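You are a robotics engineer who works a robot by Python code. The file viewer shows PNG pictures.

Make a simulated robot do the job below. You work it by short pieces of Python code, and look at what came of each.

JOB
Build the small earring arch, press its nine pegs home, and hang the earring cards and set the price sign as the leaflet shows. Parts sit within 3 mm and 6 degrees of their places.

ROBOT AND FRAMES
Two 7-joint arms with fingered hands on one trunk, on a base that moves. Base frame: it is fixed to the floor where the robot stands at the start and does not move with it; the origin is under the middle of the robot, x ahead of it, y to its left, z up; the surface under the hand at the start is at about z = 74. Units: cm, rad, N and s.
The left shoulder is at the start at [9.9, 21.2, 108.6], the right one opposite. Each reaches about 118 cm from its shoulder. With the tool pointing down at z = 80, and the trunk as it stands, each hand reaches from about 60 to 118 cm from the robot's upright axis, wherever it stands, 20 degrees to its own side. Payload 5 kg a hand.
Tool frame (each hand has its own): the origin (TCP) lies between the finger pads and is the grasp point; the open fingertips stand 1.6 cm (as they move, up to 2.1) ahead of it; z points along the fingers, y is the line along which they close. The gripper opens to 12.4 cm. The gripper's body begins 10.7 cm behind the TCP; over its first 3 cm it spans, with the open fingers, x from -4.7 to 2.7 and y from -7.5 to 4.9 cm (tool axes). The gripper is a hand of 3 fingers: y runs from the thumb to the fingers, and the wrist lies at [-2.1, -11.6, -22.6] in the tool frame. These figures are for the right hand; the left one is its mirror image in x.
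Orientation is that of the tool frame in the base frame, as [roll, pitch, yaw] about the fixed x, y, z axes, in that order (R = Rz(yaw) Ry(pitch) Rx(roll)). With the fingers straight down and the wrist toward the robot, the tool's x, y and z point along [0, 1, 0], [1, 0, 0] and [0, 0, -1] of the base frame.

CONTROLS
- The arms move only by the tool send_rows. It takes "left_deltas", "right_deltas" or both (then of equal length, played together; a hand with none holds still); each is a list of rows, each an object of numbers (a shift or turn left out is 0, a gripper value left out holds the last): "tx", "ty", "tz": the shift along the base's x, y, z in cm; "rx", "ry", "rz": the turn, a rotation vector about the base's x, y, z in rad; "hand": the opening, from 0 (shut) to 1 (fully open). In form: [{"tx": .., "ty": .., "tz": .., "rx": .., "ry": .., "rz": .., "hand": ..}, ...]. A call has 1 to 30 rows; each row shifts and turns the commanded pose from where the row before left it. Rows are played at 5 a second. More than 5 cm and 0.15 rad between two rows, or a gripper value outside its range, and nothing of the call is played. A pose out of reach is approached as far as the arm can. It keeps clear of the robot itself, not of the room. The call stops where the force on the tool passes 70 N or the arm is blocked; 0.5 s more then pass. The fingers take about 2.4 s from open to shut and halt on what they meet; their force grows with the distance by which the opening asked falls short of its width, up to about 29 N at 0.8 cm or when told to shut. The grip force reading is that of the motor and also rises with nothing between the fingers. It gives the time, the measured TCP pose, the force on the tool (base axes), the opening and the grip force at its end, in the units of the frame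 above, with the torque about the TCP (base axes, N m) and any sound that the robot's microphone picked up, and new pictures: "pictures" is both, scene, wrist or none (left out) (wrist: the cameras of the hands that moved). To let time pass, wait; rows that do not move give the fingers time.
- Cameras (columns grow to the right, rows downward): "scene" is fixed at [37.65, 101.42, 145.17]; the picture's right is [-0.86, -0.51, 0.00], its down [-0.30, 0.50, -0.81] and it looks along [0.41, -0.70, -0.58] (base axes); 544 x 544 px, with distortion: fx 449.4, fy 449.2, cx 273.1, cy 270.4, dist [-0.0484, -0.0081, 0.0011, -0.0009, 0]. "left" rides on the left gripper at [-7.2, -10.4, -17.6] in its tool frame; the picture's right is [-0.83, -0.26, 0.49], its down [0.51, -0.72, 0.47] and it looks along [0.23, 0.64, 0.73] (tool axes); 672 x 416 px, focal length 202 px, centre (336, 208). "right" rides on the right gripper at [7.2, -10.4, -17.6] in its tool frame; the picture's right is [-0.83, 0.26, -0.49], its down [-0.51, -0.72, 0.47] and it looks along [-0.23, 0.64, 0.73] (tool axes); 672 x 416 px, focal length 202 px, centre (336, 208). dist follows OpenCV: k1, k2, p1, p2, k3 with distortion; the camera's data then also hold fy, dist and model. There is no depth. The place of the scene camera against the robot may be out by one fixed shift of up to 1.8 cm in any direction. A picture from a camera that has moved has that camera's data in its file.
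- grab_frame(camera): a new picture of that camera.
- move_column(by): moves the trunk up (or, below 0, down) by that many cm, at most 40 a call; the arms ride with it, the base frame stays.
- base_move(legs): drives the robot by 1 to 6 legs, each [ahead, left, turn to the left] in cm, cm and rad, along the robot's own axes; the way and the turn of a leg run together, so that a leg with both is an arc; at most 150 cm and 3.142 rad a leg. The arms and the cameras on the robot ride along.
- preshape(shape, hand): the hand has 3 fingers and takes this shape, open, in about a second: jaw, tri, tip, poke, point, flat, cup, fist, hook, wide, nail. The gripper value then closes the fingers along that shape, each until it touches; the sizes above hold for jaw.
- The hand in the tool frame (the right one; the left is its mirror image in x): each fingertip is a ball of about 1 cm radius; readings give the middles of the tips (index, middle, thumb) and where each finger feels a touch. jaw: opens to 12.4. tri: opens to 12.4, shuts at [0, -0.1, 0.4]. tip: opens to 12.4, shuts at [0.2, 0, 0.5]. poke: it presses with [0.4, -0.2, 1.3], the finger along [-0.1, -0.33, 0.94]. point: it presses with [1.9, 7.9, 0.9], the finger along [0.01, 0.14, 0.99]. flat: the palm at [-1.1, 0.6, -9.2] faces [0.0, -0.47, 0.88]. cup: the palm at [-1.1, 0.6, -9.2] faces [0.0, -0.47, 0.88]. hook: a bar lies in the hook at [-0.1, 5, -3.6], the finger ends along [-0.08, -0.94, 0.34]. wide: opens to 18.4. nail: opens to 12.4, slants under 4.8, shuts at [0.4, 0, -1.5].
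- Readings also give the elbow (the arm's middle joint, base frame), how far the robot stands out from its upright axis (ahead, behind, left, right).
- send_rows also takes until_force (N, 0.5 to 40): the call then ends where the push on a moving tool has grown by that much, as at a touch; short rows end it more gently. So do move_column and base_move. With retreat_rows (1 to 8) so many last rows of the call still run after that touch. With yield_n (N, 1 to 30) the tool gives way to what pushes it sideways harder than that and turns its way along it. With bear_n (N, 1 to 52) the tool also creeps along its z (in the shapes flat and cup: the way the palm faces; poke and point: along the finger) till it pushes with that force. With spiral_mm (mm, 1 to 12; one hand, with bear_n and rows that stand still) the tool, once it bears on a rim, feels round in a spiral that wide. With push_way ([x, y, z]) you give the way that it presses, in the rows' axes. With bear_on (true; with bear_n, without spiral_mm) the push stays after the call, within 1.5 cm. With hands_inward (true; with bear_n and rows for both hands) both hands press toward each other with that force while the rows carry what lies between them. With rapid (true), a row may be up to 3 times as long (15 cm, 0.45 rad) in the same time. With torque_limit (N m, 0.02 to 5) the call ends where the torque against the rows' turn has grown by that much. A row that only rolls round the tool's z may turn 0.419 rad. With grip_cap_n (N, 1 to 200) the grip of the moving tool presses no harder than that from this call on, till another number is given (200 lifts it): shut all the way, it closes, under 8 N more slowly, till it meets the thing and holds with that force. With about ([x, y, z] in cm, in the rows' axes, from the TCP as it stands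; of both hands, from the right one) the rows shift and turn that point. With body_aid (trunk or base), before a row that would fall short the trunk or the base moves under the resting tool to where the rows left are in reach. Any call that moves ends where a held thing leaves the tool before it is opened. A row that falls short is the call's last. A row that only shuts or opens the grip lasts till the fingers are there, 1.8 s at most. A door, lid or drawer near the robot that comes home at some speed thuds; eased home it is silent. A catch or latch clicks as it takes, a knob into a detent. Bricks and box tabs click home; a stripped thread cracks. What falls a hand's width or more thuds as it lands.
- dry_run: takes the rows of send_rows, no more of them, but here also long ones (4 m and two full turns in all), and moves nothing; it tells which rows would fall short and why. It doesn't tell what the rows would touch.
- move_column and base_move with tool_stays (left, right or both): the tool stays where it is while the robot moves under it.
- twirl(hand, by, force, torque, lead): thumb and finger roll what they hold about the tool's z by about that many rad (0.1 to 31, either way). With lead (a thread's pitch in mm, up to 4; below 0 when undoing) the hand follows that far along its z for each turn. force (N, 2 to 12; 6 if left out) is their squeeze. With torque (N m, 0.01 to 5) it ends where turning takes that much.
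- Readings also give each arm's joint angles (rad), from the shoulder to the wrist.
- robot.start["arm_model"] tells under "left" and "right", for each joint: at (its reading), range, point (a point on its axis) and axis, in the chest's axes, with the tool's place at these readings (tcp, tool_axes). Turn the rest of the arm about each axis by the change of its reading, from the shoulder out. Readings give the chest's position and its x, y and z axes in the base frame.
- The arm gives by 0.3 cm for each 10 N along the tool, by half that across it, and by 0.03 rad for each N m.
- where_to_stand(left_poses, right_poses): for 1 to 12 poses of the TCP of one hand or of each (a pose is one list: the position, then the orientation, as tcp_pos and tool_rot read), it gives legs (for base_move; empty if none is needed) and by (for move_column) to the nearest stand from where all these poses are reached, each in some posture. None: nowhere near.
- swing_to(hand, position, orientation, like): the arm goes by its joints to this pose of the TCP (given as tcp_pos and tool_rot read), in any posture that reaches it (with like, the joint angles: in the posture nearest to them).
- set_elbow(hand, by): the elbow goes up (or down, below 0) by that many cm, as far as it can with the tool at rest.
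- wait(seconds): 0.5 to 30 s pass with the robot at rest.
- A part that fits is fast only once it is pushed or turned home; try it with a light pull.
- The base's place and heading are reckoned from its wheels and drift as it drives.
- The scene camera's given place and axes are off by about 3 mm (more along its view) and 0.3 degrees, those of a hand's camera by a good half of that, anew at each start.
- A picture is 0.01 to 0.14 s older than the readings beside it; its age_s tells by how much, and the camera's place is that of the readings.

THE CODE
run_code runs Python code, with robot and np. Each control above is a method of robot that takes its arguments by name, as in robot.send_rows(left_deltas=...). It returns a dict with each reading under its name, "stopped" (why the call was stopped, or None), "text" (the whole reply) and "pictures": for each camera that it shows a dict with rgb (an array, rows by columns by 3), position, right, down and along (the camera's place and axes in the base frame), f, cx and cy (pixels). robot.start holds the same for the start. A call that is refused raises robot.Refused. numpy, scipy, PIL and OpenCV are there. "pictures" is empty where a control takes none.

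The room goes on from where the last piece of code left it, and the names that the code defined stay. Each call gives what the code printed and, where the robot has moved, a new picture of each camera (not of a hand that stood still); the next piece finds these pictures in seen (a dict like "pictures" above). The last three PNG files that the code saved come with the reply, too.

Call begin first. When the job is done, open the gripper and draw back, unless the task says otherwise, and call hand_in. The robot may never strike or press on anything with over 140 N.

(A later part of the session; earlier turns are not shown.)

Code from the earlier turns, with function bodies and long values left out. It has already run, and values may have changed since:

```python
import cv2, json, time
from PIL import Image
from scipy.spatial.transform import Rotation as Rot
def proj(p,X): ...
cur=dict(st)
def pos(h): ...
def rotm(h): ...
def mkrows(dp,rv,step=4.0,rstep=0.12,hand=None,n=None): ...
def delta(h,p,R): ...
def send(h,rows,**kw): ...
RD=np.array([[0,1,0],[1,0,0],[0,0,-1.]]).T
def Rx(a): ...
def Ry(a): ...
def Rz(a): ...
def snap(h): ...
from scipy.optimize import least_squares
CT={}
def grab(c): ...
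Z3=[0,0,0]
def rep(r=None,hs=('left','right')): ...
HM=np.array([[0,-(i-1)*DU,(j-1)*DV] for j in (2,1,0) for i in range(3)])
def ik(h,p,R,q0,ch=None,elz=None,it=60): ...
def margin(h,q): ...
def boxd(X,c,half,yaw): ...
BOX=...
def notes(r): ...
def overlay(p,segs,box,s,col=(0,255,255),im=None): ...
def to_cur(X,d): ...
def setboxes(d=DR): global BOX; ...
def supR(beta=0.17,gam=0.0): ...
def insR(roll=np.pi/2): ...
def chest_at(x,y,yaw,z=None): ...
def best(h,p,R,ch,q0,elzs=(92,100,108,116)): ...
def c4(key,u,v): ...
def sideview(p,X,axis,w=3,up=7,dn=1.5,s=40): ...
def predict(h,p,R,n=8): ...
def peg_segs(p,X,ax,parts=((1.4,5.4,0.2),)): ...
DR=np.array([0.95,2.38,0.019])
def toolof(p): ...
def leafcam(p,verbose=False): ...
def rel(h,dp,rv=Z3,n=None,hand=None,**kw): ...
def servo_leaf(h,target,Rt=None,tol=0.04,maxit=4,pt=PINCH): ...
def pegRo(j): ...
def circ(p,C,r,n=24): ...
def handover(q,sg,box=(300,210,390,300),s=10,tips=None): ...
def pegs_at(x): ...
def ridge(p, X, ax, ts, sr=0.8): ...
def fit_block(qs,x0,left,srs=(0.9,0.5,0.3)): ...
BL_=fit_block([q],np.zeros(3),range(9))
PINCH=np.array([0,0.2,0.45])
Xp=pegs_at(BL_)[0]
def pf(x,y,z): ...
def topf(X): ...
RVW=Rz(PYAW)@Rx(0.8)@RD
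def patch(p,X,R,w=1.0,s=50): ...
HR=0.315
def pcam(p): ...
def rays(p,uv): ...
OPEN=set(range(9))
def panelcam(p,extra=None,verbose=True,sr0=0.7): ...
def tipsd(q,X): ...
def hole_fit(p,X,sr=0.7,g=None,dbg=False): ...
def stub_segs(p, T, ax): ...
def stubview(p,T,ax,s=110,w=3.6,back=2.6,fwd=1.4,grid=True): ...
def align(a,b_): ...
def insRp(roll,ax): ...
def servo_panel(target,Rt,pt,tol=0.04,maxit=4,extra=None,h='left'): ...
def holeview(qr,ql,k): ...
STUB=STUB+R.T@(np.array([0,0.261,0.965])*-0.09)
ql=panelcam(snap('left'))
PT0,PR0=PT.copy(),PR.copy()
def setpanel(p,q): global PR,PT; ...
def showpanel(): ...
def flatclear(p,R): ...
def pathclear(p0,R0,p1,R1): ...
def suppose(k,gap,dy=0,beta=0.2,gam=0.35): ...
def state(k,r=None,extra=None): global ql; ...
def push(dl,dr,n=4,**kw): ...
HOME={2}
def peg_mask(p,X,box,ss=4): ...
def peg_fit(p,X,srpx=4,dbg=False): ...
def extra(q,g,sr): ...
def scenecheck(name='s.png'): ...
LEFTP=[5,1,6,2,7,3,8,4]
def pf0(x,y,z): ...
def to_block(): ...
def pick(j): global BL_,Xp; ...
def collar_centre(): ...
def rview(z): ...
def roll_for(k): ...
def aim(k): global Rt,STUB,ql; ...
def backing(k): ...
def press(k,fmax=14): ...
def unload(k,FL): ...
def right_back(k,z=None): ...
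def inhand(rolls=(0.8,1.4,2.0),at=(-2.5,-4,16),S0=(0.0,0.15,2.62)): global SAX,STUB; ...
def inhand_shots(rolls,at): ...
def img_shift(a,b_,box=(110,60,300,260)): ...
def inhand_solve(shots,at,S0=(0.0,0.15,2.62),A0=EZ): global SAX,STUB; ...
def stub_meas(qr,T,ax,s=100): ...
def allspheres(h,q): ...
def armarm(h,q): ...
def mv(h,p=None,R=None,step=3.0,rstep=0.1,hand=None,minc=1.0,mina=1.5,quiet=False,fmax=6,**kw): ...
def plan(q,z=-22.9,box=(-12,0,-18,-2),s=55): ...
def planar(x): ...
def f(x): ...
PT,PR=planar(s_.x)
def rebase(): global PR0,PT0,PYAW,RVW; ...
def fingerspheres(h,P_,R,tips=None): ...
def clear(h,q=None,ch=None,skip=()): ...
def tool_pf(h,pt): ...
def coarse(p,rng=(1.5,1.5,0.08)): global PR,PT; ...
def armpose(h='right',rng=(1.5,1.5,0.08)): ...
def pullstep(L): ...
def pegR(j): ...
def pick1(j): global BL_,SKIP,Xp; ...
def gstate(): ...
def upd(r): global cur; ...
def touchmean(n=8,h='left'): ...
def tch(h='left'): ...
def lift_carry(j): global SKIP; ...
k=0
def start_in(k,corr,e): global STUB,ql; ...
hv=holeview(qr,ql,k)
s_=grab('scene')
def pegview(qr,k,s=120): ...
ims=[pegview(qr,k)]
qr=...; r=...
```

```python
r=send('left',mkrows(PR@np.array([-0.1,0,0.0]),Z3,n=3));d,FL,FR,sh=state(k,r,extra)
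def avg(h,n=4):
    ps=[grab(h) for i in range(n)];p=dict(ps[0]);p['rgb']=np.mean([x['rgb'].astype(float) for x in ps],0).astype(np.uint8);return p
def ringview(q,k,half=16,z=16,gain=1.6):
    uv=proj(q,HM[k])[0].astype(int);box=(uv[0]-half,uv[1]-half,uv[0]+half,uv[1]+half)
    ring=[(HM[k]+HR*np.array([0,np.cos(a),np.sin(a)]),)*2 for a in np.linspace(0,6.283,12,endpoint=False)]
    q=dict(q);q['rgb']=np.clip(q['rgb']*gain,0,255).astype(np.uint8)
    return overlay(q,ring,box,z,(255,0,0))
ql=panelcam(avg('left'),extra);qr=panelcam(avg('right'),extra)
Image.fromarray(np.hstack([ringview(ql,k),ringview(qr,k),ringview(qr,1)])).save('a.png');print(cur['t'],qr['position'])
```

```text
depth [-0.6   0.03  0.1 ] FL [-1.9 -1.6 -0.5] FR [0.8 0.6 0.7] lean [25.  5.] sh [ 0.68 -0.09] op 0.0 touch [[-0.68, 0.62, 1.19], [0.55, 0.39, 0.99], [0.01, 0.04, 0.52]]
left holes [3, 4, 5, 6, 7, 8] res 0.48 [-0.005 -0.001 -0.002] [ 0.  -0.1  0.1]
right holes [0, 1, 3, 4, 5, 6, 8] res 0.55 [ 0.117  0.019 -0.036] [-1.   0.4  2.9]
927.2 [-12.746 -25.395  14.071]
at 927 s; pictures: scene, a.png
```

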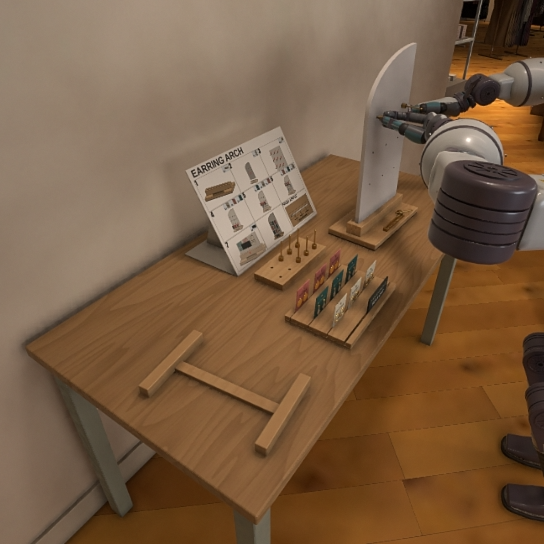

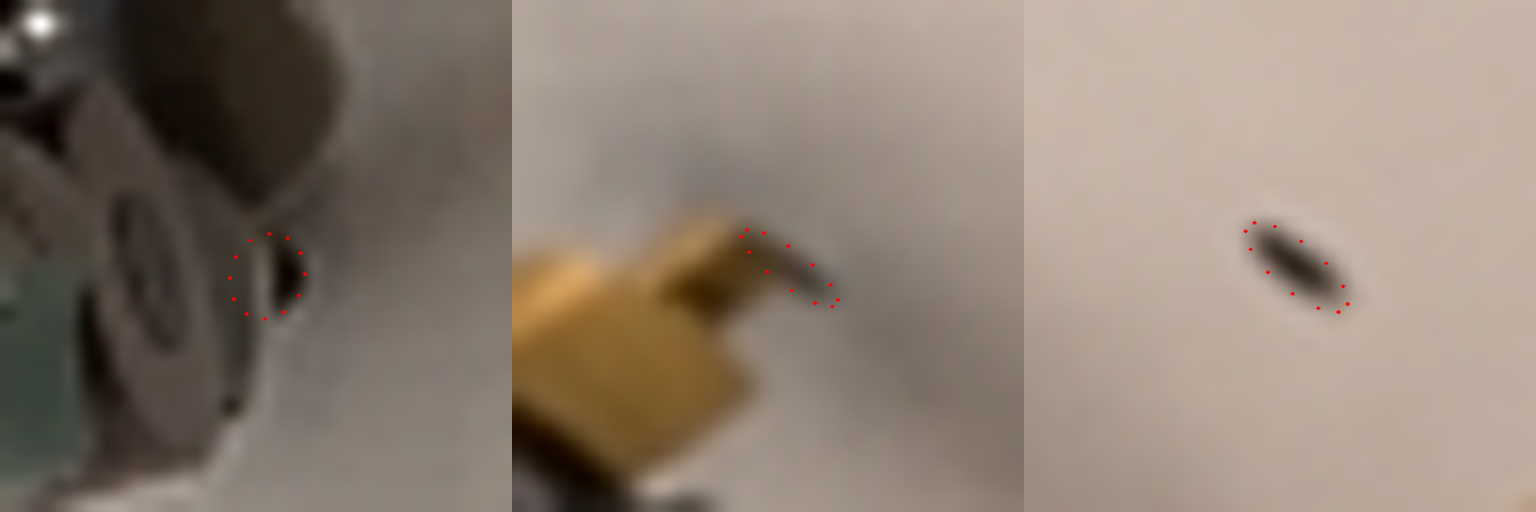

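```python
def free_px(uv):
    u,v=uv
    return 40<u<640 and 35<v<385 and (u<300 or (v<100 and u<560) or (v>300 and u<400))
def pathok(h,p0,R0,q0,p1,R1,minc=1.5,mina=2.0,n=8):
    q=np.array(q0,float);rv=Rot.from_matrix(R1@R0.T).as_rotvec();cm=99;mm=9
    for f in np.linspace(0,1,n+1)[1:]:
        q,e,_=ik(h,p0+(p1-p0)*f,Rot.from_rotvec(rv*f).as_matrix()@R0,q,it=15)
        if e>2e-3: return None
        mm=min(mm,margin(h,q).min());c=min(clear(h,q)[1]-minc,armarm(h,q)-mina);cm=min(cm,c)
        if c<0 or mm<0.05: return None
    return q,cm,mm
def viewsearch(X,az,N=1500,dist=(11,20),gr=(0.28,0.5),seed=0,tmax=60,h='right'):
    import time
    rng=np.random.default_rng(seed);out=[];t0=time.time();c_,Mc=CT[h]
    p0,R0,q0=pos(h),rotm(h),cur[h+'_joint angles']
    for i in range(N*20):
        if time.time()-t0>tmax: break
        a=rng.uniform(*az);g=rng.uniform(*gr);D=rng.uniform(*dist)
        dv=np.array([-np.sin(g),-np.cos(g)*np.cos(a),np.cos(g)*np.sin(a)]);C=pf(*(X+dv*D));ray=-(PR@dv)
        uv=rng.uniform([40,35],[640,385])
        if not free_px(uv): continue
        rc=np.array([(uv[0]-336)/202,(uv[1]-208)/202,1]);rt=Mc.T@rc/np.linalg.norm(rc)
        R=Rot.from_rotvec(ray*rng.uniform(-1.2,1.2)).as_matrix()@align(R0@rt,ray)@R0;p=C-R@c_
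        F,rf=fingerspheres(h,p,R)
        if min((boxd(F,*bx)-rf).min() for bx in BOX.values())<2: continue
        q,e,_=ik(h,p,R,q0,it=25)
        if e>2e-3 or margin(h,q).min()<0.1 or clear(h,q)[1]<2 or armarm(h,q)<2.5: continue
        ang=np.linalg.norm(Rot.from_matrix(R@R0.T).as_rotvec());res=202*np.linalg.norm(rc)/D
        out.append(dict(p=p,R=R,a=a,g=g,D=D,uv=uv,res=res,ang=ang,q=q))
    return out
SKIP=set()
V=viewsearch(HM[0],(1.0,1.7),dist=(11,24),tmax=25);print(len(V))
for v in sorted(V,key=lambda v:-v['res']/(1+v['ang']))[:14]:
    print(topf(v['p']).round(1),'az %.2f g %.2f D %.1f res %.1f ang %.2f'%(v['a'],v['g'],v['D'],v['res'],v['ang']),v['uv'].round(),pathok('right',pos('right'),rotm('right'),cur['right_joint angles'],v['p'],v['R']) is not None)
```

```text
46
[12.7  1.7 21.8] az 1.43 g 0.44 D 19.0 res 19.6 ang 1.38 [ 41. 312.] False
[ 9.6 -1.4 23.8] az 1.51 g 0.48 D 21.6 res 17.6 ang 1.24 [ 53. 362.] False
[11.4  0.7 20.5] az 1.58 g 0.36 D 20.6 res 16.7 ang 1.12 [110. 368.] False
[ 7.9 -0.8 26.1] az 1.68 g 0.48 D 22.9 res 17.1 ang 1.33 [ 48. 382.] False
[11.6  4.2 24.2] az 1.38 g 0.49 D 20.8 res 17.7 ang 1.42 [ 54. 333.] False
[ 9.5 -7.3 19.3] az 1.30 g 0.34 D 21.6 res 16.3 ang 1.23 [ 48. 212.] False
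[ 9.8 -0.9 24.3] az 1.50 g 0.48 D 21.8 res 17.0 ang 1.35 [ 44. 315.] False
[ 9.6 -1.5 23. ] az 1.26 g 0.48 D 23.5 res 14.8 ang 1.05 [ 96. 356.] False
[12.5 -1.5 21.7] az 1.13 g 0.41 D 21.0 res 16.9 ang 1.35 [ 45. 241.] False
[11.7  2.1 21.6] az 1.45 g 0.43 D 20.8 res 16.2 ang 1.26 [ 93. 325.] False
[ 8.5  0.6 25.4] az 1.68 g 0.47 D 23.0 res 16.1 ang 1.28 [ 80. 383.] False
[11.3  2.6 25.8] az 1.14 g 0.43 D 23.5 res 16.1 ang 1.30 [ 48. 348.] False
[10.6  2.5 26.4] az 1.22 g 0.46 D 24.0 res 15.9 ang 1.29 [ 52. 363.] False
[11.5  6.2 24.4] az 1.09 g 0.37 D 22.5 res 15.9 ang 1.30 [ 87. 367.] False
at 927 s; pictures: none, as the robot has not moved
```

```python
def look(k,n=3):
    global qr,ql
    qr=panelcam(avg('right',n),extra,verbose=False);qq=dict(qr);qq['rgb']=np.clip(qr['rgb']*1.5,0,255).astype(np.uint8)
    a=pegview(qq,k);b=ringview(qr,k,z=14)[:440];c=ringview(ql,k,z=14)[:440]
    return np.hstack([a,b,c])
r=send('left',mkrows(PR@np.array([0,0,0.25]),Z3,n=6)+[{},{}],bear_n=2,push_way=PR[:,0].tolist(),grip_cap_n=6);notes(r)
d,FL,FR,sh=state(k,r,extra);print(cur['left_fingertips'],cur['left_grip_force'])
Image.fromarray(look(k)).save('a.png');print(cur['t'])
```

```text
depth [-0.68  0.11  0.25] FL [-2.1  0.6 -1.1] FR [-0.8 -0.6 -0.6] lean [26.  5.] sh [ 0.62 -0.18] op 0.0 touch [[-0.57, 0.6, 1.19], None, None]
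[[-1.24, 0.45, 0.44], [1.25, 0.51, 0.37], [-0.11, -0.6, 0.2]] 4.9
929.5
at 930 s; pictures: scene, a.png
```

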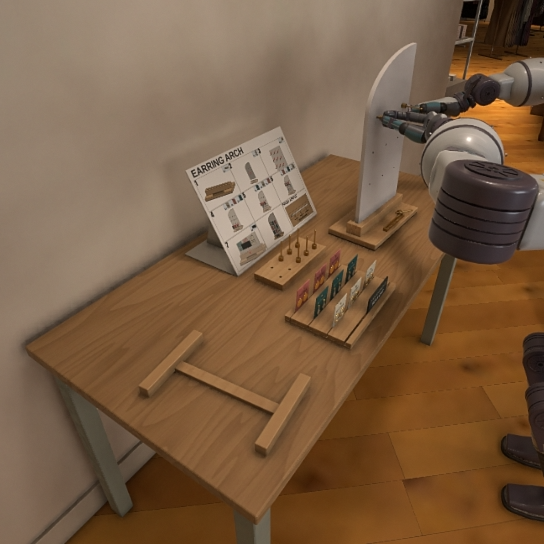

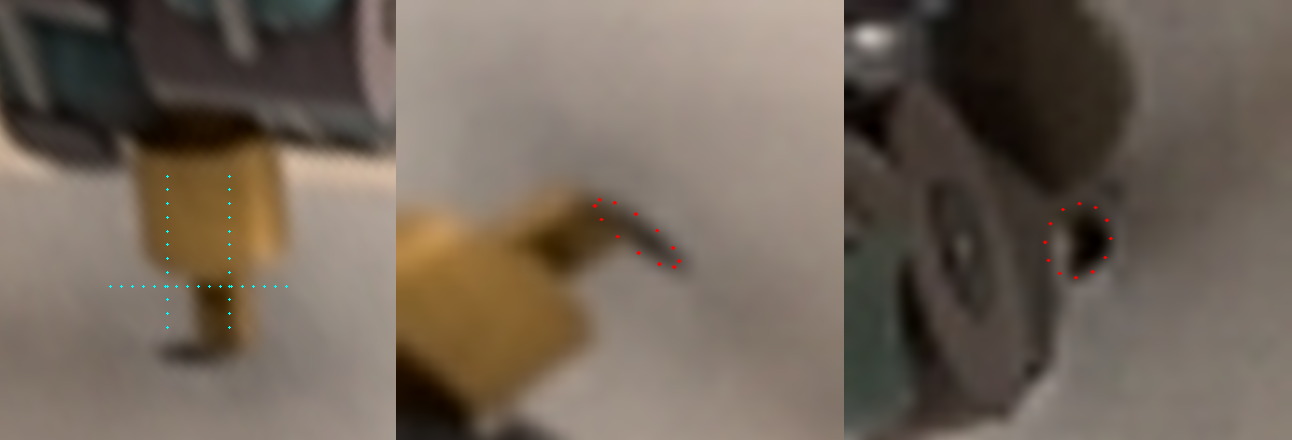

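```python
t,R=toolof(ql);PVT=np.array([-0.7,0.55,1.1])
print(t+R@PVT-HM[k],R)
def pitched(p,R,pv,dpitch,droll=0,sh=Z3):
    Rw=PR0@Ry(-dpitch)@Rx(droll)@PR0.T;c=p+R@pv;return c+PR0@np.array(sh,float)-Rw@R@pv,Rw@R
for dp_,dr_ in [(0.3,-0.1),(0.6,-0.25),(0.75,-0.25),(0.6,0)]:
    p1,R1=pitched(pos('left'),rotm('left'),PVT,dp_,dr_)
    q,e,pts=ik('left',p1,R1,cur['left_joint angles']);a,b=delta('left',p1,R1)
    print(dp_,dr_,e,margin('left',q).round(2),clear('left',q),pts[3],armarm('left',q),robot.dry_run(left_deltas=mkrows(a,b,n=10))['text'][:150])
```

```text
[-2.118 -0.118 -0.407] [[-0.063  0.054  0.997]
 [-0.081 -0.995  0.049]
 [ 0.995 -0.078  0.067]]
0.3 -0.1 2.5486703518060708e-05 [0.98 1.08 0.97 0.26 2.19 1.28 2.8 ] ('panel', 0.6, 22) [ 40.46   40.351 104.861] 22.432255732943485 every row is in reach
left fingertips at the last pose, as now bent (base frame): [[71.1, -17.3, 108.3], [70.3, -17.2, 110.5], [70.7, -16.2, 109.2]]
0.6 -0.25 9.614491213246387e-06 [1.29 1.03 1.14 0.4  1.45 1.35 2.41] ('panel', 0.3, 22) [37.998 38.173 93.361] 22.16211956912243 every row is in reach
left fingertips at the last pose, as now bent (base frame): [[71.3, -17.4, 108.1], [70.0, -16.8, 110.0], [70.7, -16.1, 108.7]]
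0.75 -0.25 2.4006080167746055e-06 [1.33 1.   1.15 0.49 1.16 1.29 2.26] ('panel', 0.2, 22) [38.074 36.988 91.707] 22.01046413391288 every row is in reach
left fingertips at the last pose, as now bent (base frame): [[71.4, -17.4, 108.1], [69.8, -16.8, 109.7], [70.8, -16.1, 108.5]]
0.6 0 6.38994794404842e-05 [1.1  1.05 0.97 0.35 1.74 1.27 2.77] ('panel', 0.4, 22) [ 40.188  39.184 100.084] 22.11793995800721 every row is in reach
left fingertips at the last pose, as now bent (base frame): [[71.3, -17.3, 108.1], [69.9, -17.3, 110.0], [70.6, -16.3, 108.9]]
at 930 s; pictures: scene
```

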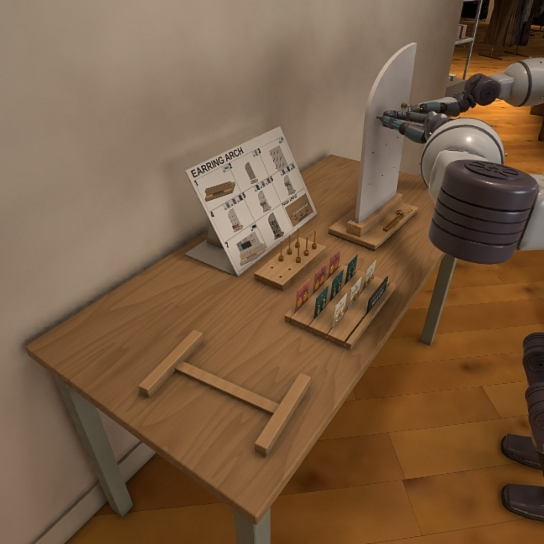

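```python
def pivot_move(dpitch,droll=0,sh=Z3,n=10,pv=None,dyaw=0,**kw):
    pv=PVT if pv is None else pv
    rv=Rot.from_matrix(PR0@Rz(dyaw)@Ry(-dpitch)@Rx(droll)@PR0.T).as_rotvec()
    rows=mkrows(PR0@np.array(sh,float),rv,n=n)+[{},{}]
    r=send('left',rows,about=(rotm('left')@pv).tolist(),**kw);notes(r);return r
BEAR=lambda f=1.5:dict(bear_n=f,push_way=PR[:,0].tolist())
r=pivot_move(0.08,-0.05,(0,0.4,0.5),n=12,**BEAR())
d,FL,FR,sh=state(k,r,extra);t,R=toolof(ql);print(t+R@PVT-HM[k],R[:,2])
Image.fromarray(look(k)).save('a.png');print(cur['t'])
```

```text
depth [-0.67  0.47  0.86] FL [-0.2 -0.   0.2] FR [ 0.2 -0.2  0.5] lean [24.  5.] sh [ 0.66 -0.19] op 0.0 touch [[-0.72, 0.57, 1.22], [0.58, 0.26, 0.95], None]
[-2.053  0.21   0.1  ] [0.988 0.049 0.144]
933.0
at 933 s; pictures: scene, left, a.png
```

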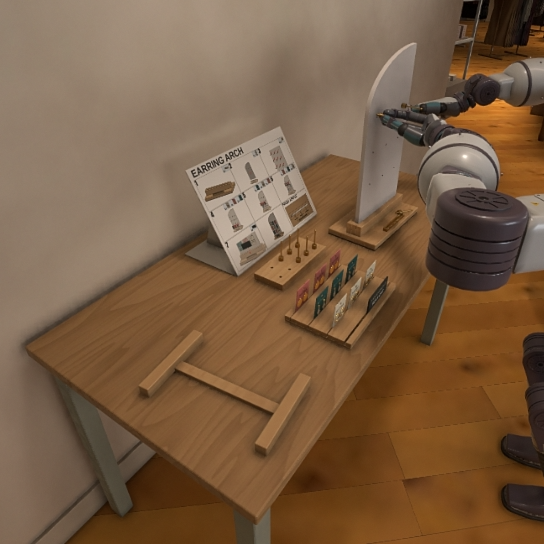

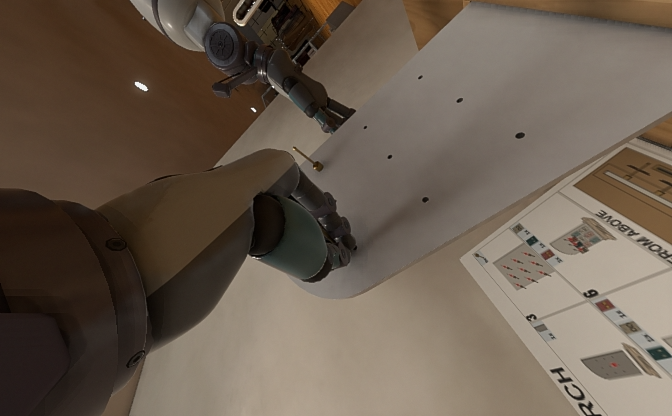

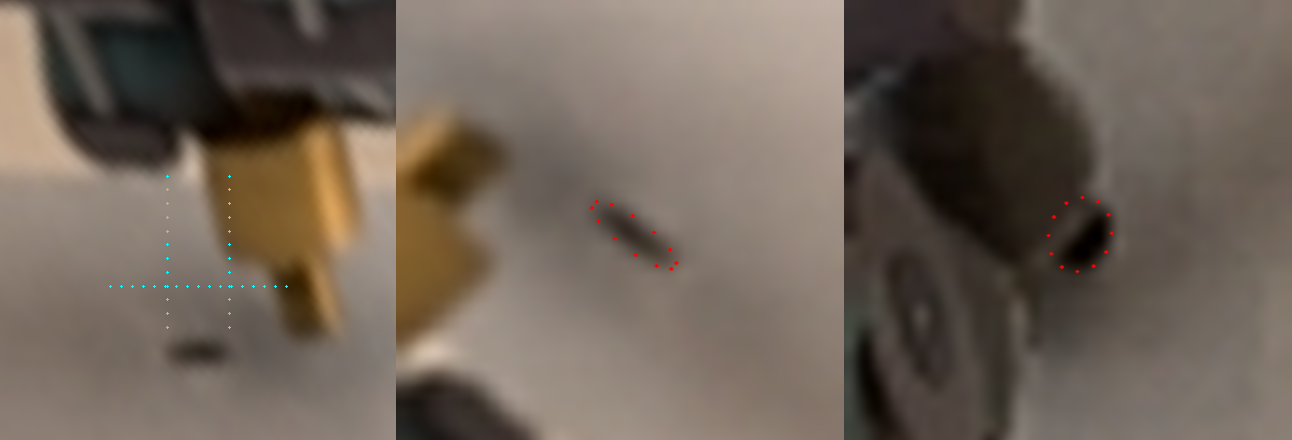

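```python
SE=STUB+R.T@np.array([0.67,0.2,0.14]);print(SE)
r=pivot_move(-0.12,0,(0,-0.45,-0.35),n=14,pv=SE,dyaw=-0.12,**BEAR())
d,FL,FR,sh=state(k,r,extra);t,R=toolof(ql);print(t+R@SE-HM[k],R[:,2])
Image.fromarray(look(k)).save('a.png');print(cur['t'])
```

```text
[-0.117  0.184  3.286]
depth [-0.67  0.11  0.7 ] FL [-0.8 -0.2 -0.3] FR [-0.5 -0.1 -0. ] lean [25.  6.] sh [ 0.58 -0.25] op 0.0 touch [[-0.61, 0.64, 0.97], [0.6, 0.28, 0.86], [0.21, -0.03, 0.74]]
[0.026 0.224 0.765] [ 0.997 -0.07   0.028]
937.0
at 937 s; pictures: scene, left, a.png
```

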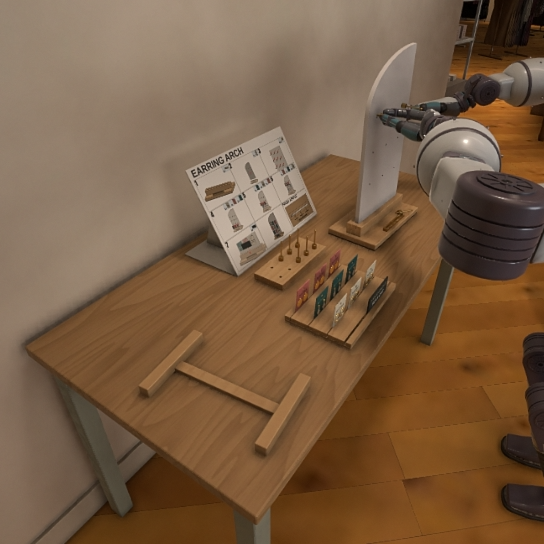

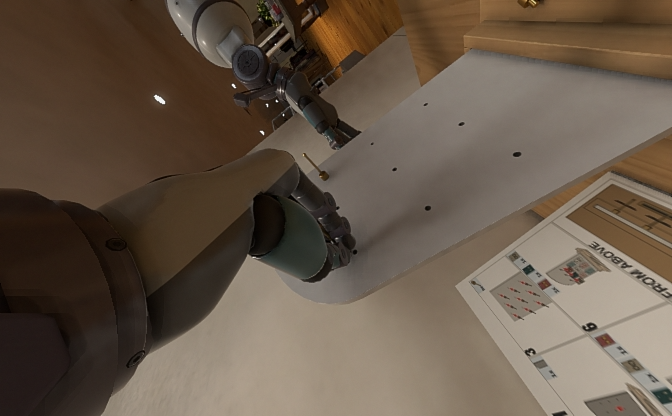

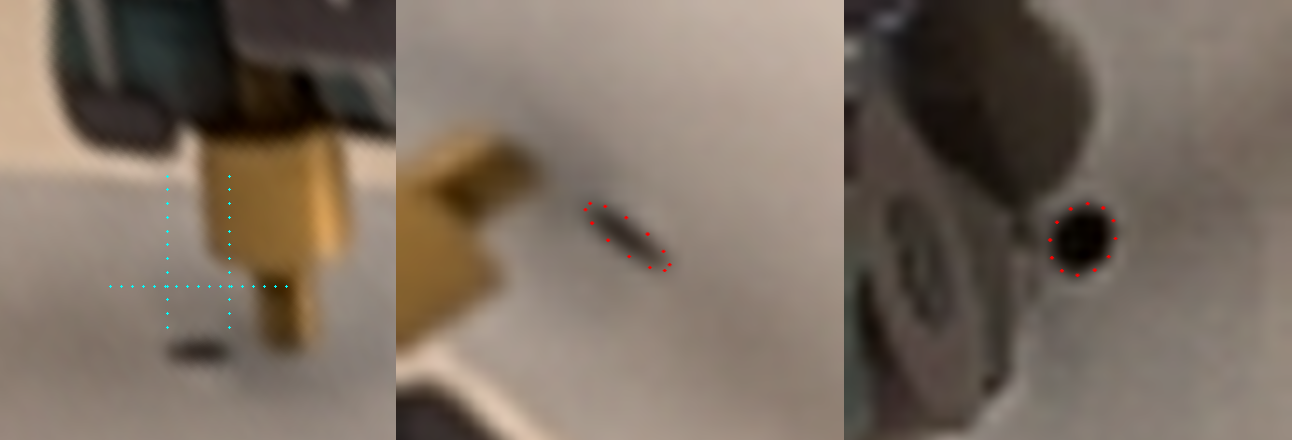

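```python
SE=SE+R.T@np.array([0,0.07,0.05])
def steer(y,z,dpitch=0,dyaw=0,f=1.5,n=None):
    global R,t
    t,R=toolof(ql);c=t+R@SE-HM[k];sh_=np.array([0,y-c[1],z-c[2]])
    r=pivot_move(dpitch,0,sh_,n=n or max(4,int(np.linalg.norm(sh_)/0.05)),pv=SE,dyaw=dyaw,**BEAR(f))
    o=state(k,r,extra);t,R=toolof(ql);print('SE',t+R@SE-HM[k],R[:,2]);return o
steer(0.0,0.3,dpitch=0.05)
Image.fromarray(look(k)).save('a.png');print(cur['t'])
```

```text
depth [-0.63 -0.24  0.13] FL [-1.5  0.7 -1.1] FR [ 0.1  0.2 -0.5] lean [24.  4.] sh [ 0.56 -0.11] op 0.0 touch [[-0.66, 0.56, 0.9], [0.6, 0.28, 0.91], [0.13, 0.01, 0.79]]
SE [ 0.062 -0.048  0.277] [ 0.995 -0.069  0.075]
940.3
at 940 s; pictures: scene, left, a.png
```

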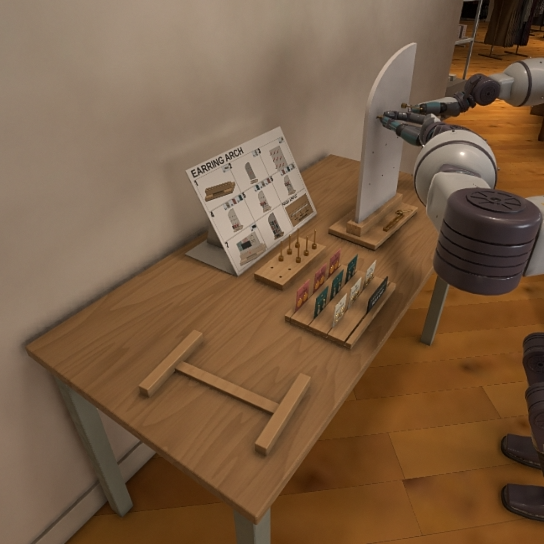

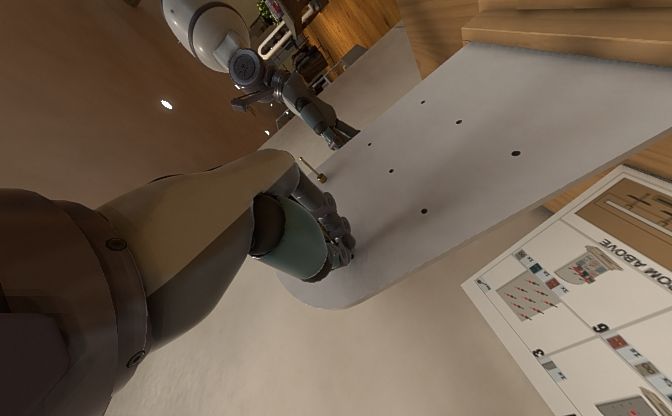

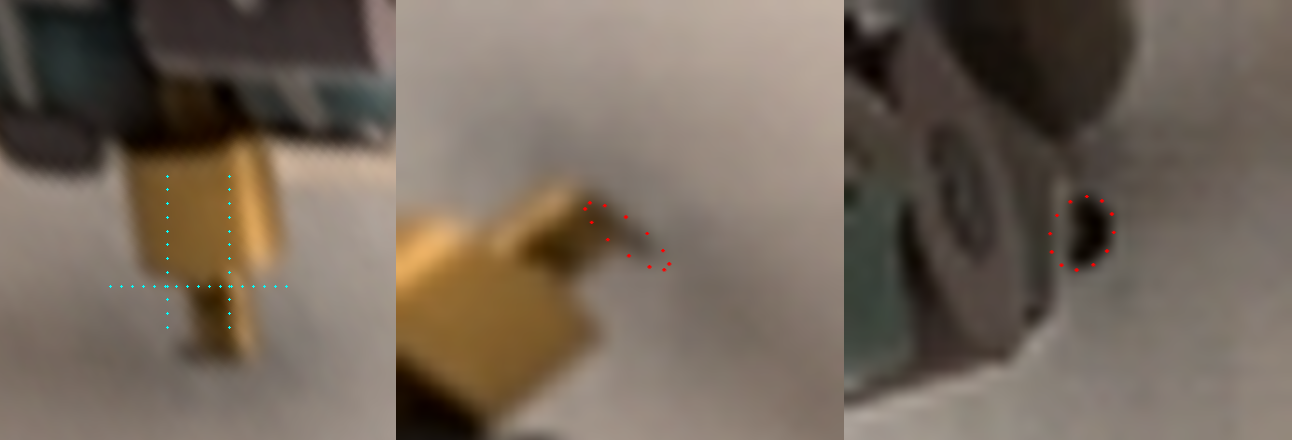

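```python
steer(0.0,0.05,n=6);a=look(k)
steer(0.0,-0.15,n=6);b=look(k)
Image.fromarray(np.vstack([a,b])).save('a.png');print(cur['t'])
```

```text
depth [-0.52 -0.18 -0.08] FL [-0.9  0.2 -0.4] FR [-0.7  0.7  0.1] lean [24.  5.] sh [ 0.66 -0.12] op 0.0 touch [[-0.69, 0.54, 1.2], None, [0.16, -0.02, 0.7]]
SE [0.17  0.007 0.059] [ 0.995 -0.07   0.075]
depth [-0.48 -0.17 -0.27] FL [-0.2  0.2  3.1] FR [-0.3 -0.7 -0.2] lean [24.  3.] sh [ 0.56 -0.15] op 0.0 touch [[-0.48, 1.13, -1.4], [0.62, 0.33, 1.16], None]
SE [ 0.213  0.019 -0.12 ] [ 0.995 -0.07   0.077]
944.8
at 945 s; pictures: scene, left, a.png
```

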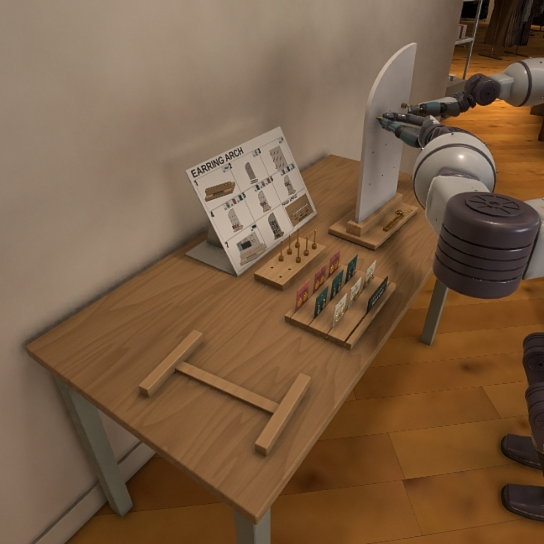

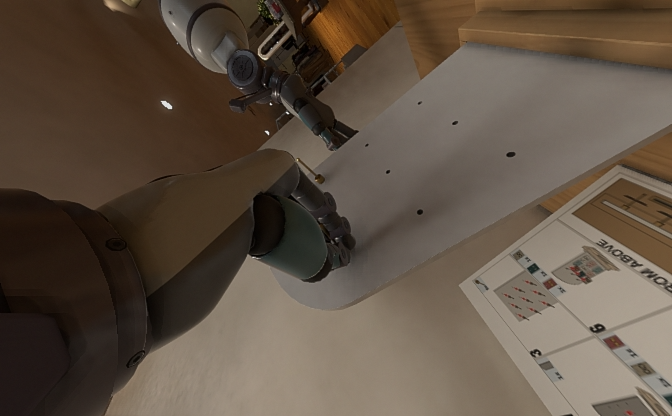

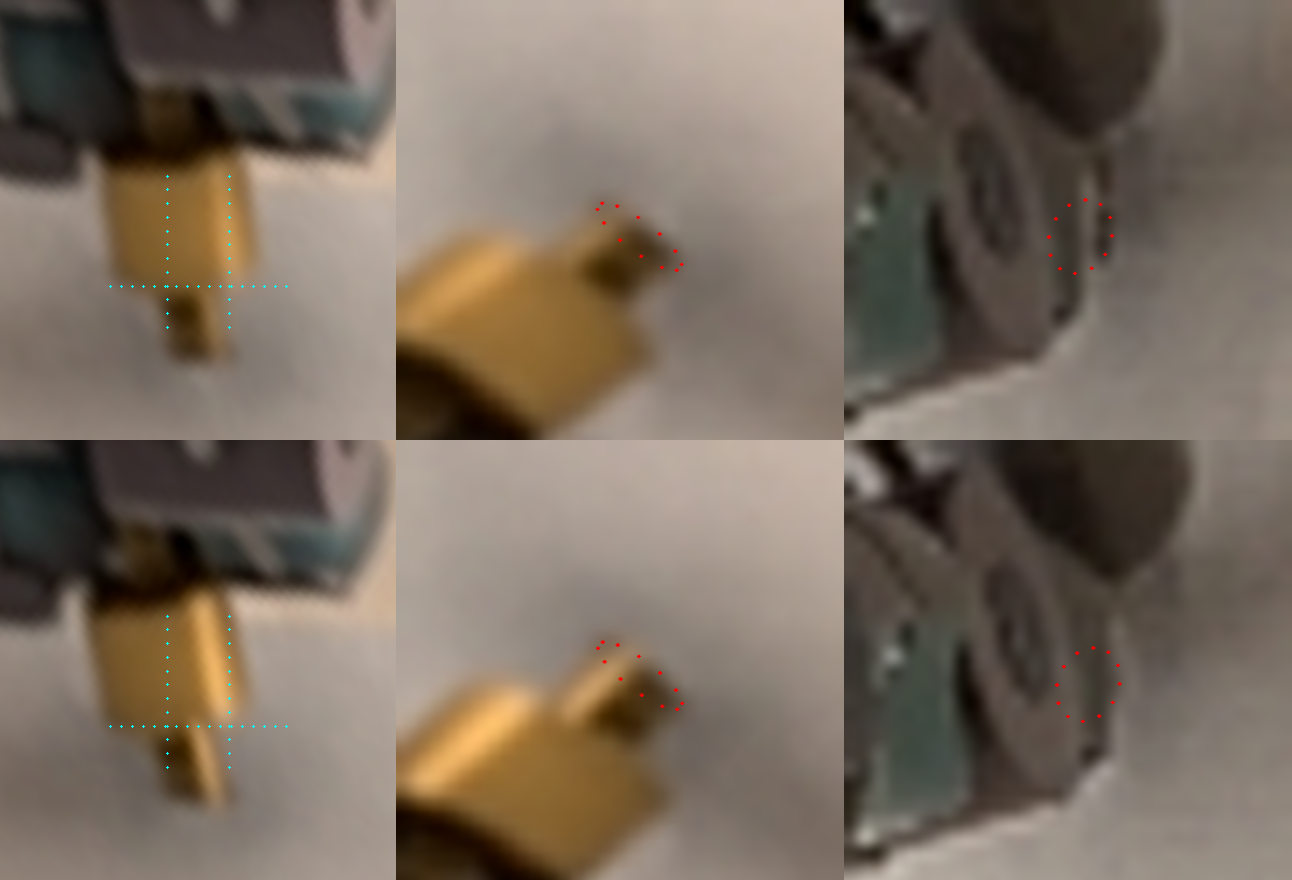

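```python
steer(0.0,-0.02,dpitch=-0.09,n=8,f=2.0);a=look(k)
steer(0.0,0.0,dpitch=-0.08,n=8,f=2.5);b=look(k)
Image.fromarray(np.vstack([a,b])).save('a.png');print(cur['t'])
```

```text
depth [-0.41 -0.14 -0.15] FL [-1.6  1.3  0.6] FR [ 0.3  0.9 -0.5] lean [24.  5.] sh [ 0.57 -0.17] op 0.0 touch [[-0.6, 0.5, 0.39], [0.66, 0.33, 0.91], [0.24, -0.01, 0.74]]
SE [ 0.293  0.045 -0.065] [ 0.997 -0.07  -0.011]
depth [-0.37 -0.25 -0.01] FL [-2.8  1.6 -0.2] FR [ 0.9 -0.4 -0.2] lean [26.  6.] sh [ 0.52 -0.09] op 0.0 touch [[-0.61, 0.5, 1.12], None, [0.1, -0.06, 0.76]]
SE [ 0.344 -0.061  0.017] [ 0.993 -0.071 -0.093]
950.2
at 950 s; pictures: scene, left, a.png
```

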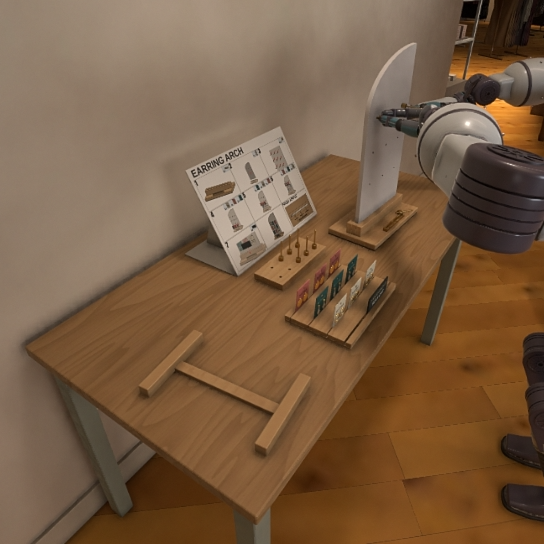

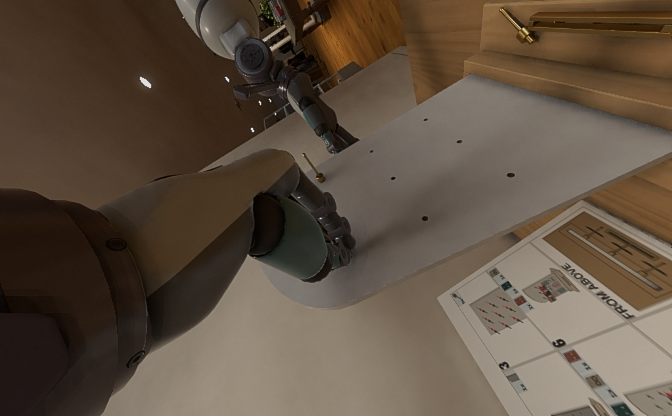

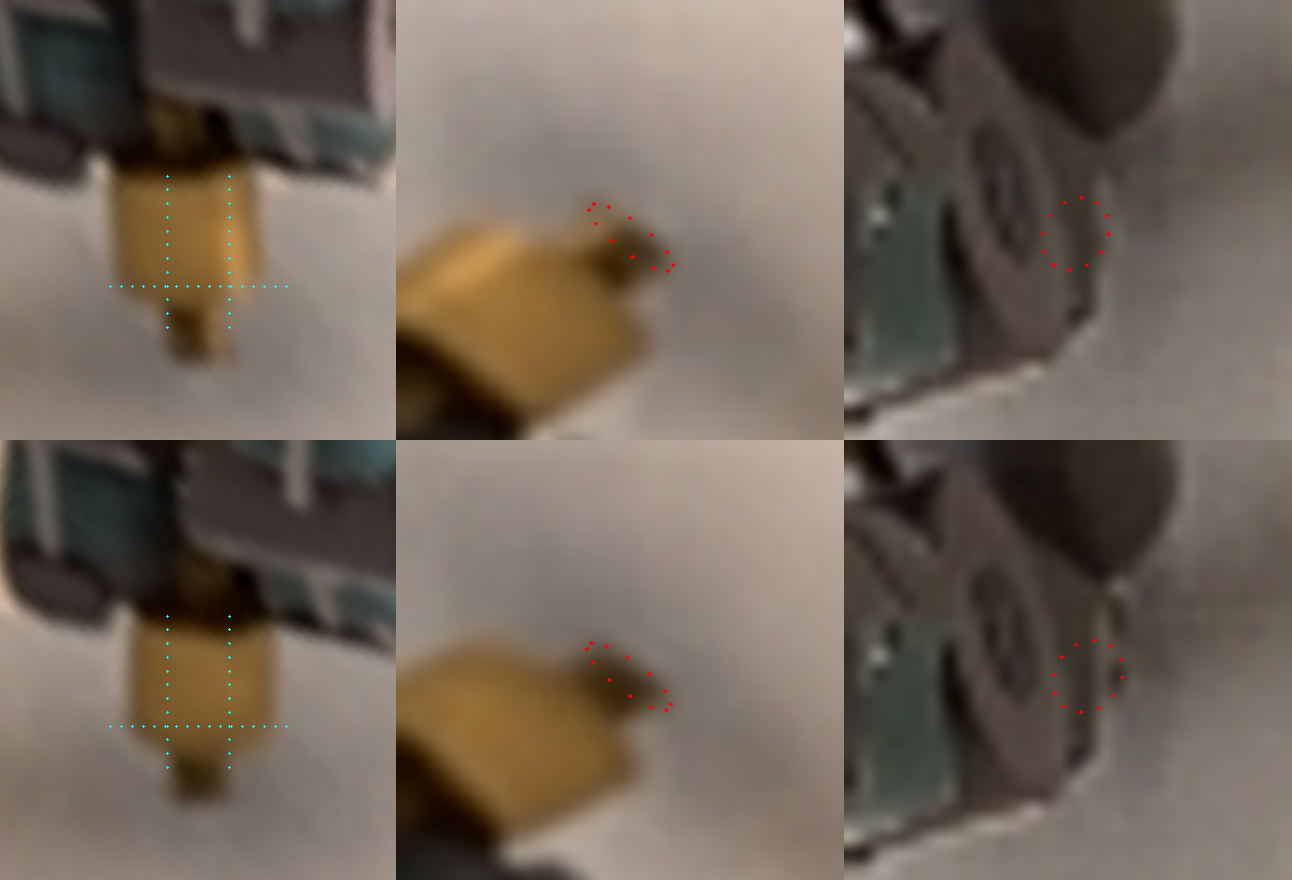

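```python
steer(0.06,0.0,n=4,f=2.0)
STUB=SE.copy()
SKIP=set();mv('right',pf0(3,-22,HM[k][2]-10),RVW,quiet=True)
SKIP={'panel'}
d,FL,FR,sh=backing(k)
send('left',[{}],grip_cap_n=10)
sn,F=press(k,fmax=13);print(sn,F,cur['t'])
```

```text
depth [-0.36 -0.14 -0.01] FL [-1.8 -0.6 -0.8] FR [ 0.4 -0.9  0.2] lean [24.  4.] sh [ 0.59 -0.28] op 0.0 touch [[-0.71, 0.63, 1.2], None, [0.14, 0.04, 0.68]]
SE [0.35  0.051 0.015] [ 0.993 -0.07  -0.094]
right at [ 69.02 -27.62 113.09] clr ('panel', 4.0, 15) aa 3.3 el [46.05, -66.22, 103.59] mj 0.27
STOP stopped in row 19 (right hand): the force on the tool changed by as much as was asked; the commanded pose now lies on the row's line, as far along as the tool got
touch R [None, [-1.51, 12.78, -1.62], None]
depth [0.34 0.08 0.02] FL [-2.1  1.5 -1. ] FR [ 0.9  0.3 -0.1] lean [23.  4.] sh [ 0.58 -0.3 ] op 0.0 touch [[-0.8, 0.56, 1.16], None, [0.2, 0.0, 0.67]]
depth [0.34 0.08 0.02] FL [-1.7  0.3 -0.2] FR [0.9 0.8 0.8] lean [23.  3.] sh [ 0.58 -0.3 ] op 0.0 touch [[-0.69, 0.65, 1.22], None, [0.23, -0.03, 0.6]]
depth [0.4  0.05 0.01] FL [-4.1  0.7  0. ] FR [ 4.5 -0.5  0.3] lean [21.  6.] sh [ 0.51 -0.13] op 0.0 touch [[-0.67, 0.5, 1.06], None, [0.08, 0.02, 0.79]]
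depth [ 0.55  0.05 -0.01] FL [-4.8  0.7 -0.2] FR [ 5.  -1.3  0.1] lean [18.  5.] sh [ 0.45 -0.11] op 0.0 touch [[-0.81, 0.48, 1.13], None, [0.05, -0.04, 0.87]]
depth [ 0.67  0.1  -0.01] FL [-8.2  0.7 -0.6] FR [7.9 0.9 1.1] lean [15.  5.] sh [ 0.37 -0.15] op 0.0 touch [[-0.74, 0.53, 1.08], [0.57, 0.31, 0.88], [0.04, 0.11, 0.83]]
depth [ 1.09  0.25 -0.06] FL [-3.3  0.1 -0.4] FR [ 4.   0.5 -0.6] lean [7. 4.] sh [ 0.25 -0.31] op 0.0 touch [[-0.71, 0.56, 1.07], [0.59, 0.32, 0.75], [0.13, 0.0, 0.79]]
  ! heard: snap
depth [ 1.13  0.24 -0.06] FL [-6.9  1.2 -2.2] FR [ 7.5 -1.5  0.3] lean [4. 5.] sh [ 0.19 -0.3 ] op 0.0 touch [[-0.69, 0.58, 1.12], [0.62, 0.37, 0.66], [0.07, -0.02, 0.81]]
True -6.852057905027848 978.0
at 978 s; pictures: scene, right
```

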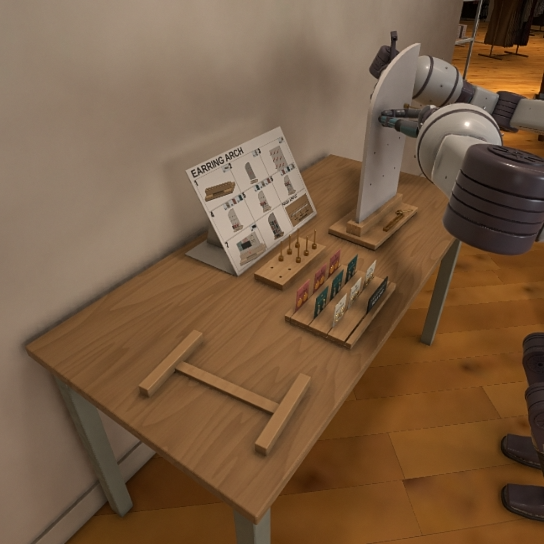

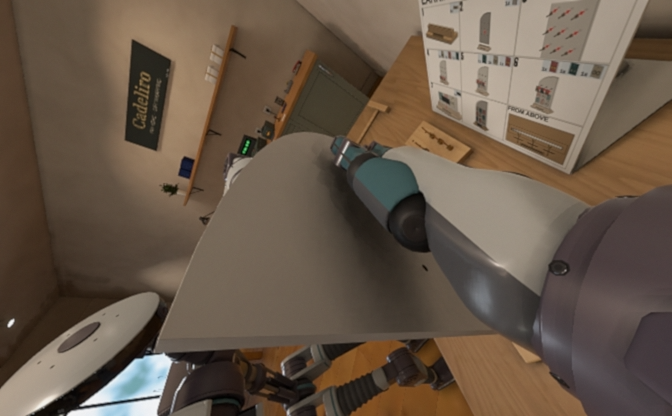

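```python
def finish(k,F):
    global SKIP
    unload(k,F)
    r=send('left',[dict(hand=0.17),{},{}]);notes(r)
    r=rel('left',PR@np.array([-8,0,0]),n=10,until_force=3)
    HOME.add(k);OPEN.discard(k);SKIP={'panel'}
    right_back(k);SKIP=set()
    q=armpose('right',(0.8,0.8,0.03))
    qq=dict(q);qq['rgb']=np.clip(q['rgb']*1.5,0,255).astype(np.uint8)
    return np.hstack([stubview(qq,HM[j]+[0,0,0.],np.array([1.,0,0]),s=60,w=4,back=7,fwd=1)[0] for j in sorted(HOME)])
Image.fromarray(finish(k,F)).save('a.png');print(cur['t'])
```

```text
depth [ 1.11  0.29 -0.07] FL [-1.2  0.  -2.7] FR [ 2.4 -0.4 -0.1] lean [0. 5.] sh [ 0.07 -0.26] op 0.0 touch [[-0.7, 0.64, 1.24], None, [0.2, -0.02, 0.61]]
depth [ 1.03  0.29 -0.07] FL [-1.2 -0.3 -4.3] FR [-0.3  0.4 -0. ] lean [1. 5.] sh [ 0.1  -0.23] op 0.0 touch [[-0.74, 0.73, 1.46], None, None]
right holes [1, 5] res 0.44 [0.003 0.007 0.019] [-0.7  0.3  0. ]
arch off home [-0.179 -0.181] yaw 0.015 [0, 2, 'L15', 'R15']
996.1
at 996 s; pictures: scene, right, left, a.png
```

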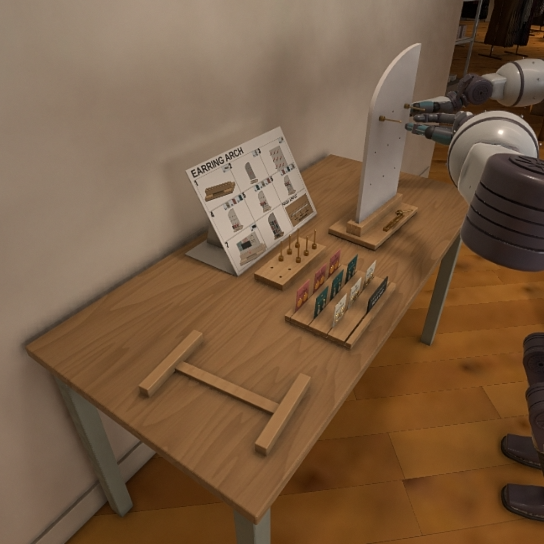

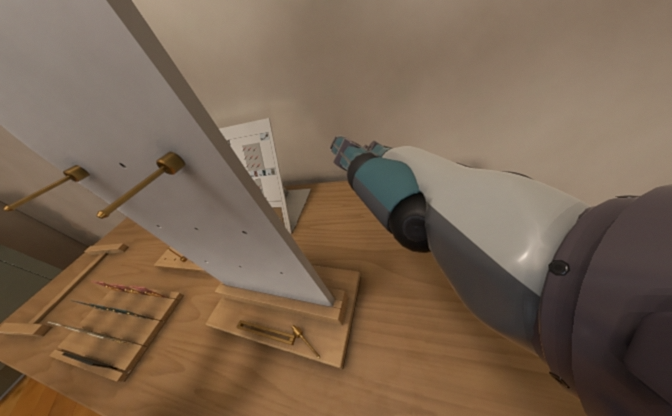

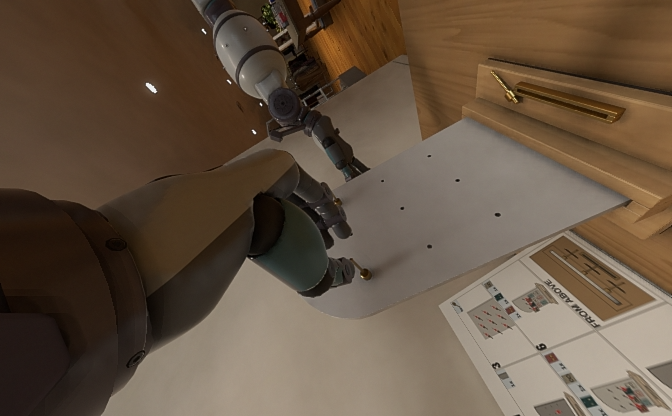

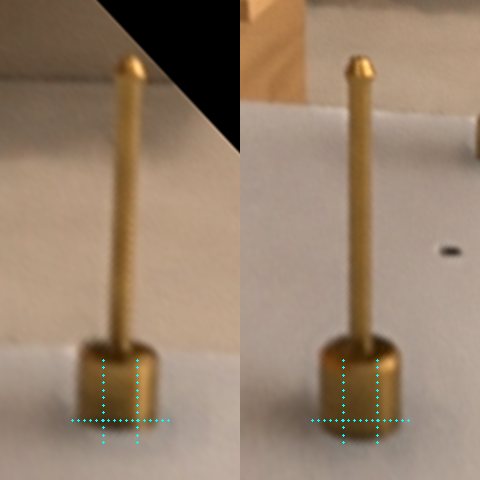

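```python
def collar_centre(n=3):
    T=[]
    for i in range(n):
        r=upd(robot.wait(seconds=0.5));tc=r.get('left_touch')
        if tc and all(x is not None for x in tc): T.append(tc)
    if not T: raise RuntimeError('no three touches %s'%tc)
    T=np.mean(T,0);s_=least_squares(lambda c:np.linalg.norm(T[:,:2]-c,axis=1)-0.66,[0,0.2]);return s_.x,T[:,2]
def pick2(j):
    global BL_,Xp,SKIP
    SKIP=set()
    to_block();Xp=pegs_at(BL_)[j];Xc=to_cur(Xp,DR)
    mv('left',Xc+[-1.5,2.5,13],Rz(0.0)@RD,hand=0.17,quiet=True);q1=leafcam(snap('left'))
    SKIP={'pegs'}
    mv('left',Xc+[0,0,8.6],pegR(j),quiet=True);q2=leafcam(snap('left'))
    BL_=fit_block([q1,q2],BL_,LEFTP,srs=(0.6,0.35,0.3));Xp=pegs_at(BL_)[j]
    q=servo_leaf('left',Xp+[0,0,7.3],pegRo(j),pt=PINCH,tol=0.12,maxit=3)
    r=rel('left',[0,0,-5.2],n=12,until_force=2.5)
    if r['stopped']: raise RuntimeError('touch on the way down')
    send('left',[dict(hand=0.11),{}])
    q=servo_leaf('left',Xp+[0,0,1.8],pegRo(j),pt=PINCH,tol=0.06)
    r=send('left',mkrows([0,0,-1.0],Z3,n=12),until_force=2.5)
    r=send('left',[{},{},{},{}],bear_n=4)
    q=leafcam(snap('left'));t,R=toolof(q);c=R.T@(Xp-t);print('peg base in tool',c,cur['left_wrist_force'],tch())
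    if not 1.55<c[2]<1.85: raise RuntimeError('odd touch')
    r=send('left',[dict(hand=0.0),{},{},{},{}],grip_cap_n=5,bear_n=3)
    r=send('left',mkrows([0,0,0.55],Z3,n=4)+[{},{}]);c,z=collar_centre();print('collar',c,'touch z',z)
    if z.mean()>0.62: raise RuntimeError('shallow grip')
pick2(6)
```

```text
Traceback (most recent call last):
  File "code133", line 28, in <module>
    pick2(6)
    ~~~~~^^^
  File "code133", line 14, in pick2
    mv('left',Xc+[0,0,8.6],pegR(j),quiet=True);q2=leafcam(snap('left'))
    ~~^^^^^^^^^^^^^^^^^^^^^^^^^^^^^^^^^^^^^^^^
  File "code87", line 16, in mv
    if c[1]<c0: raise RuntimeError('clearance %s at %.1f'%(c,f))
                ^^^^^^^^^^^^^^^^^^^^^^^^^^^^^^^^^^^^^^^^^^^^^^^^
RuntimeError: clearance ('leaflet', 0.8, 25) at 0.4
at 1004 s; pictures: scene, left
```

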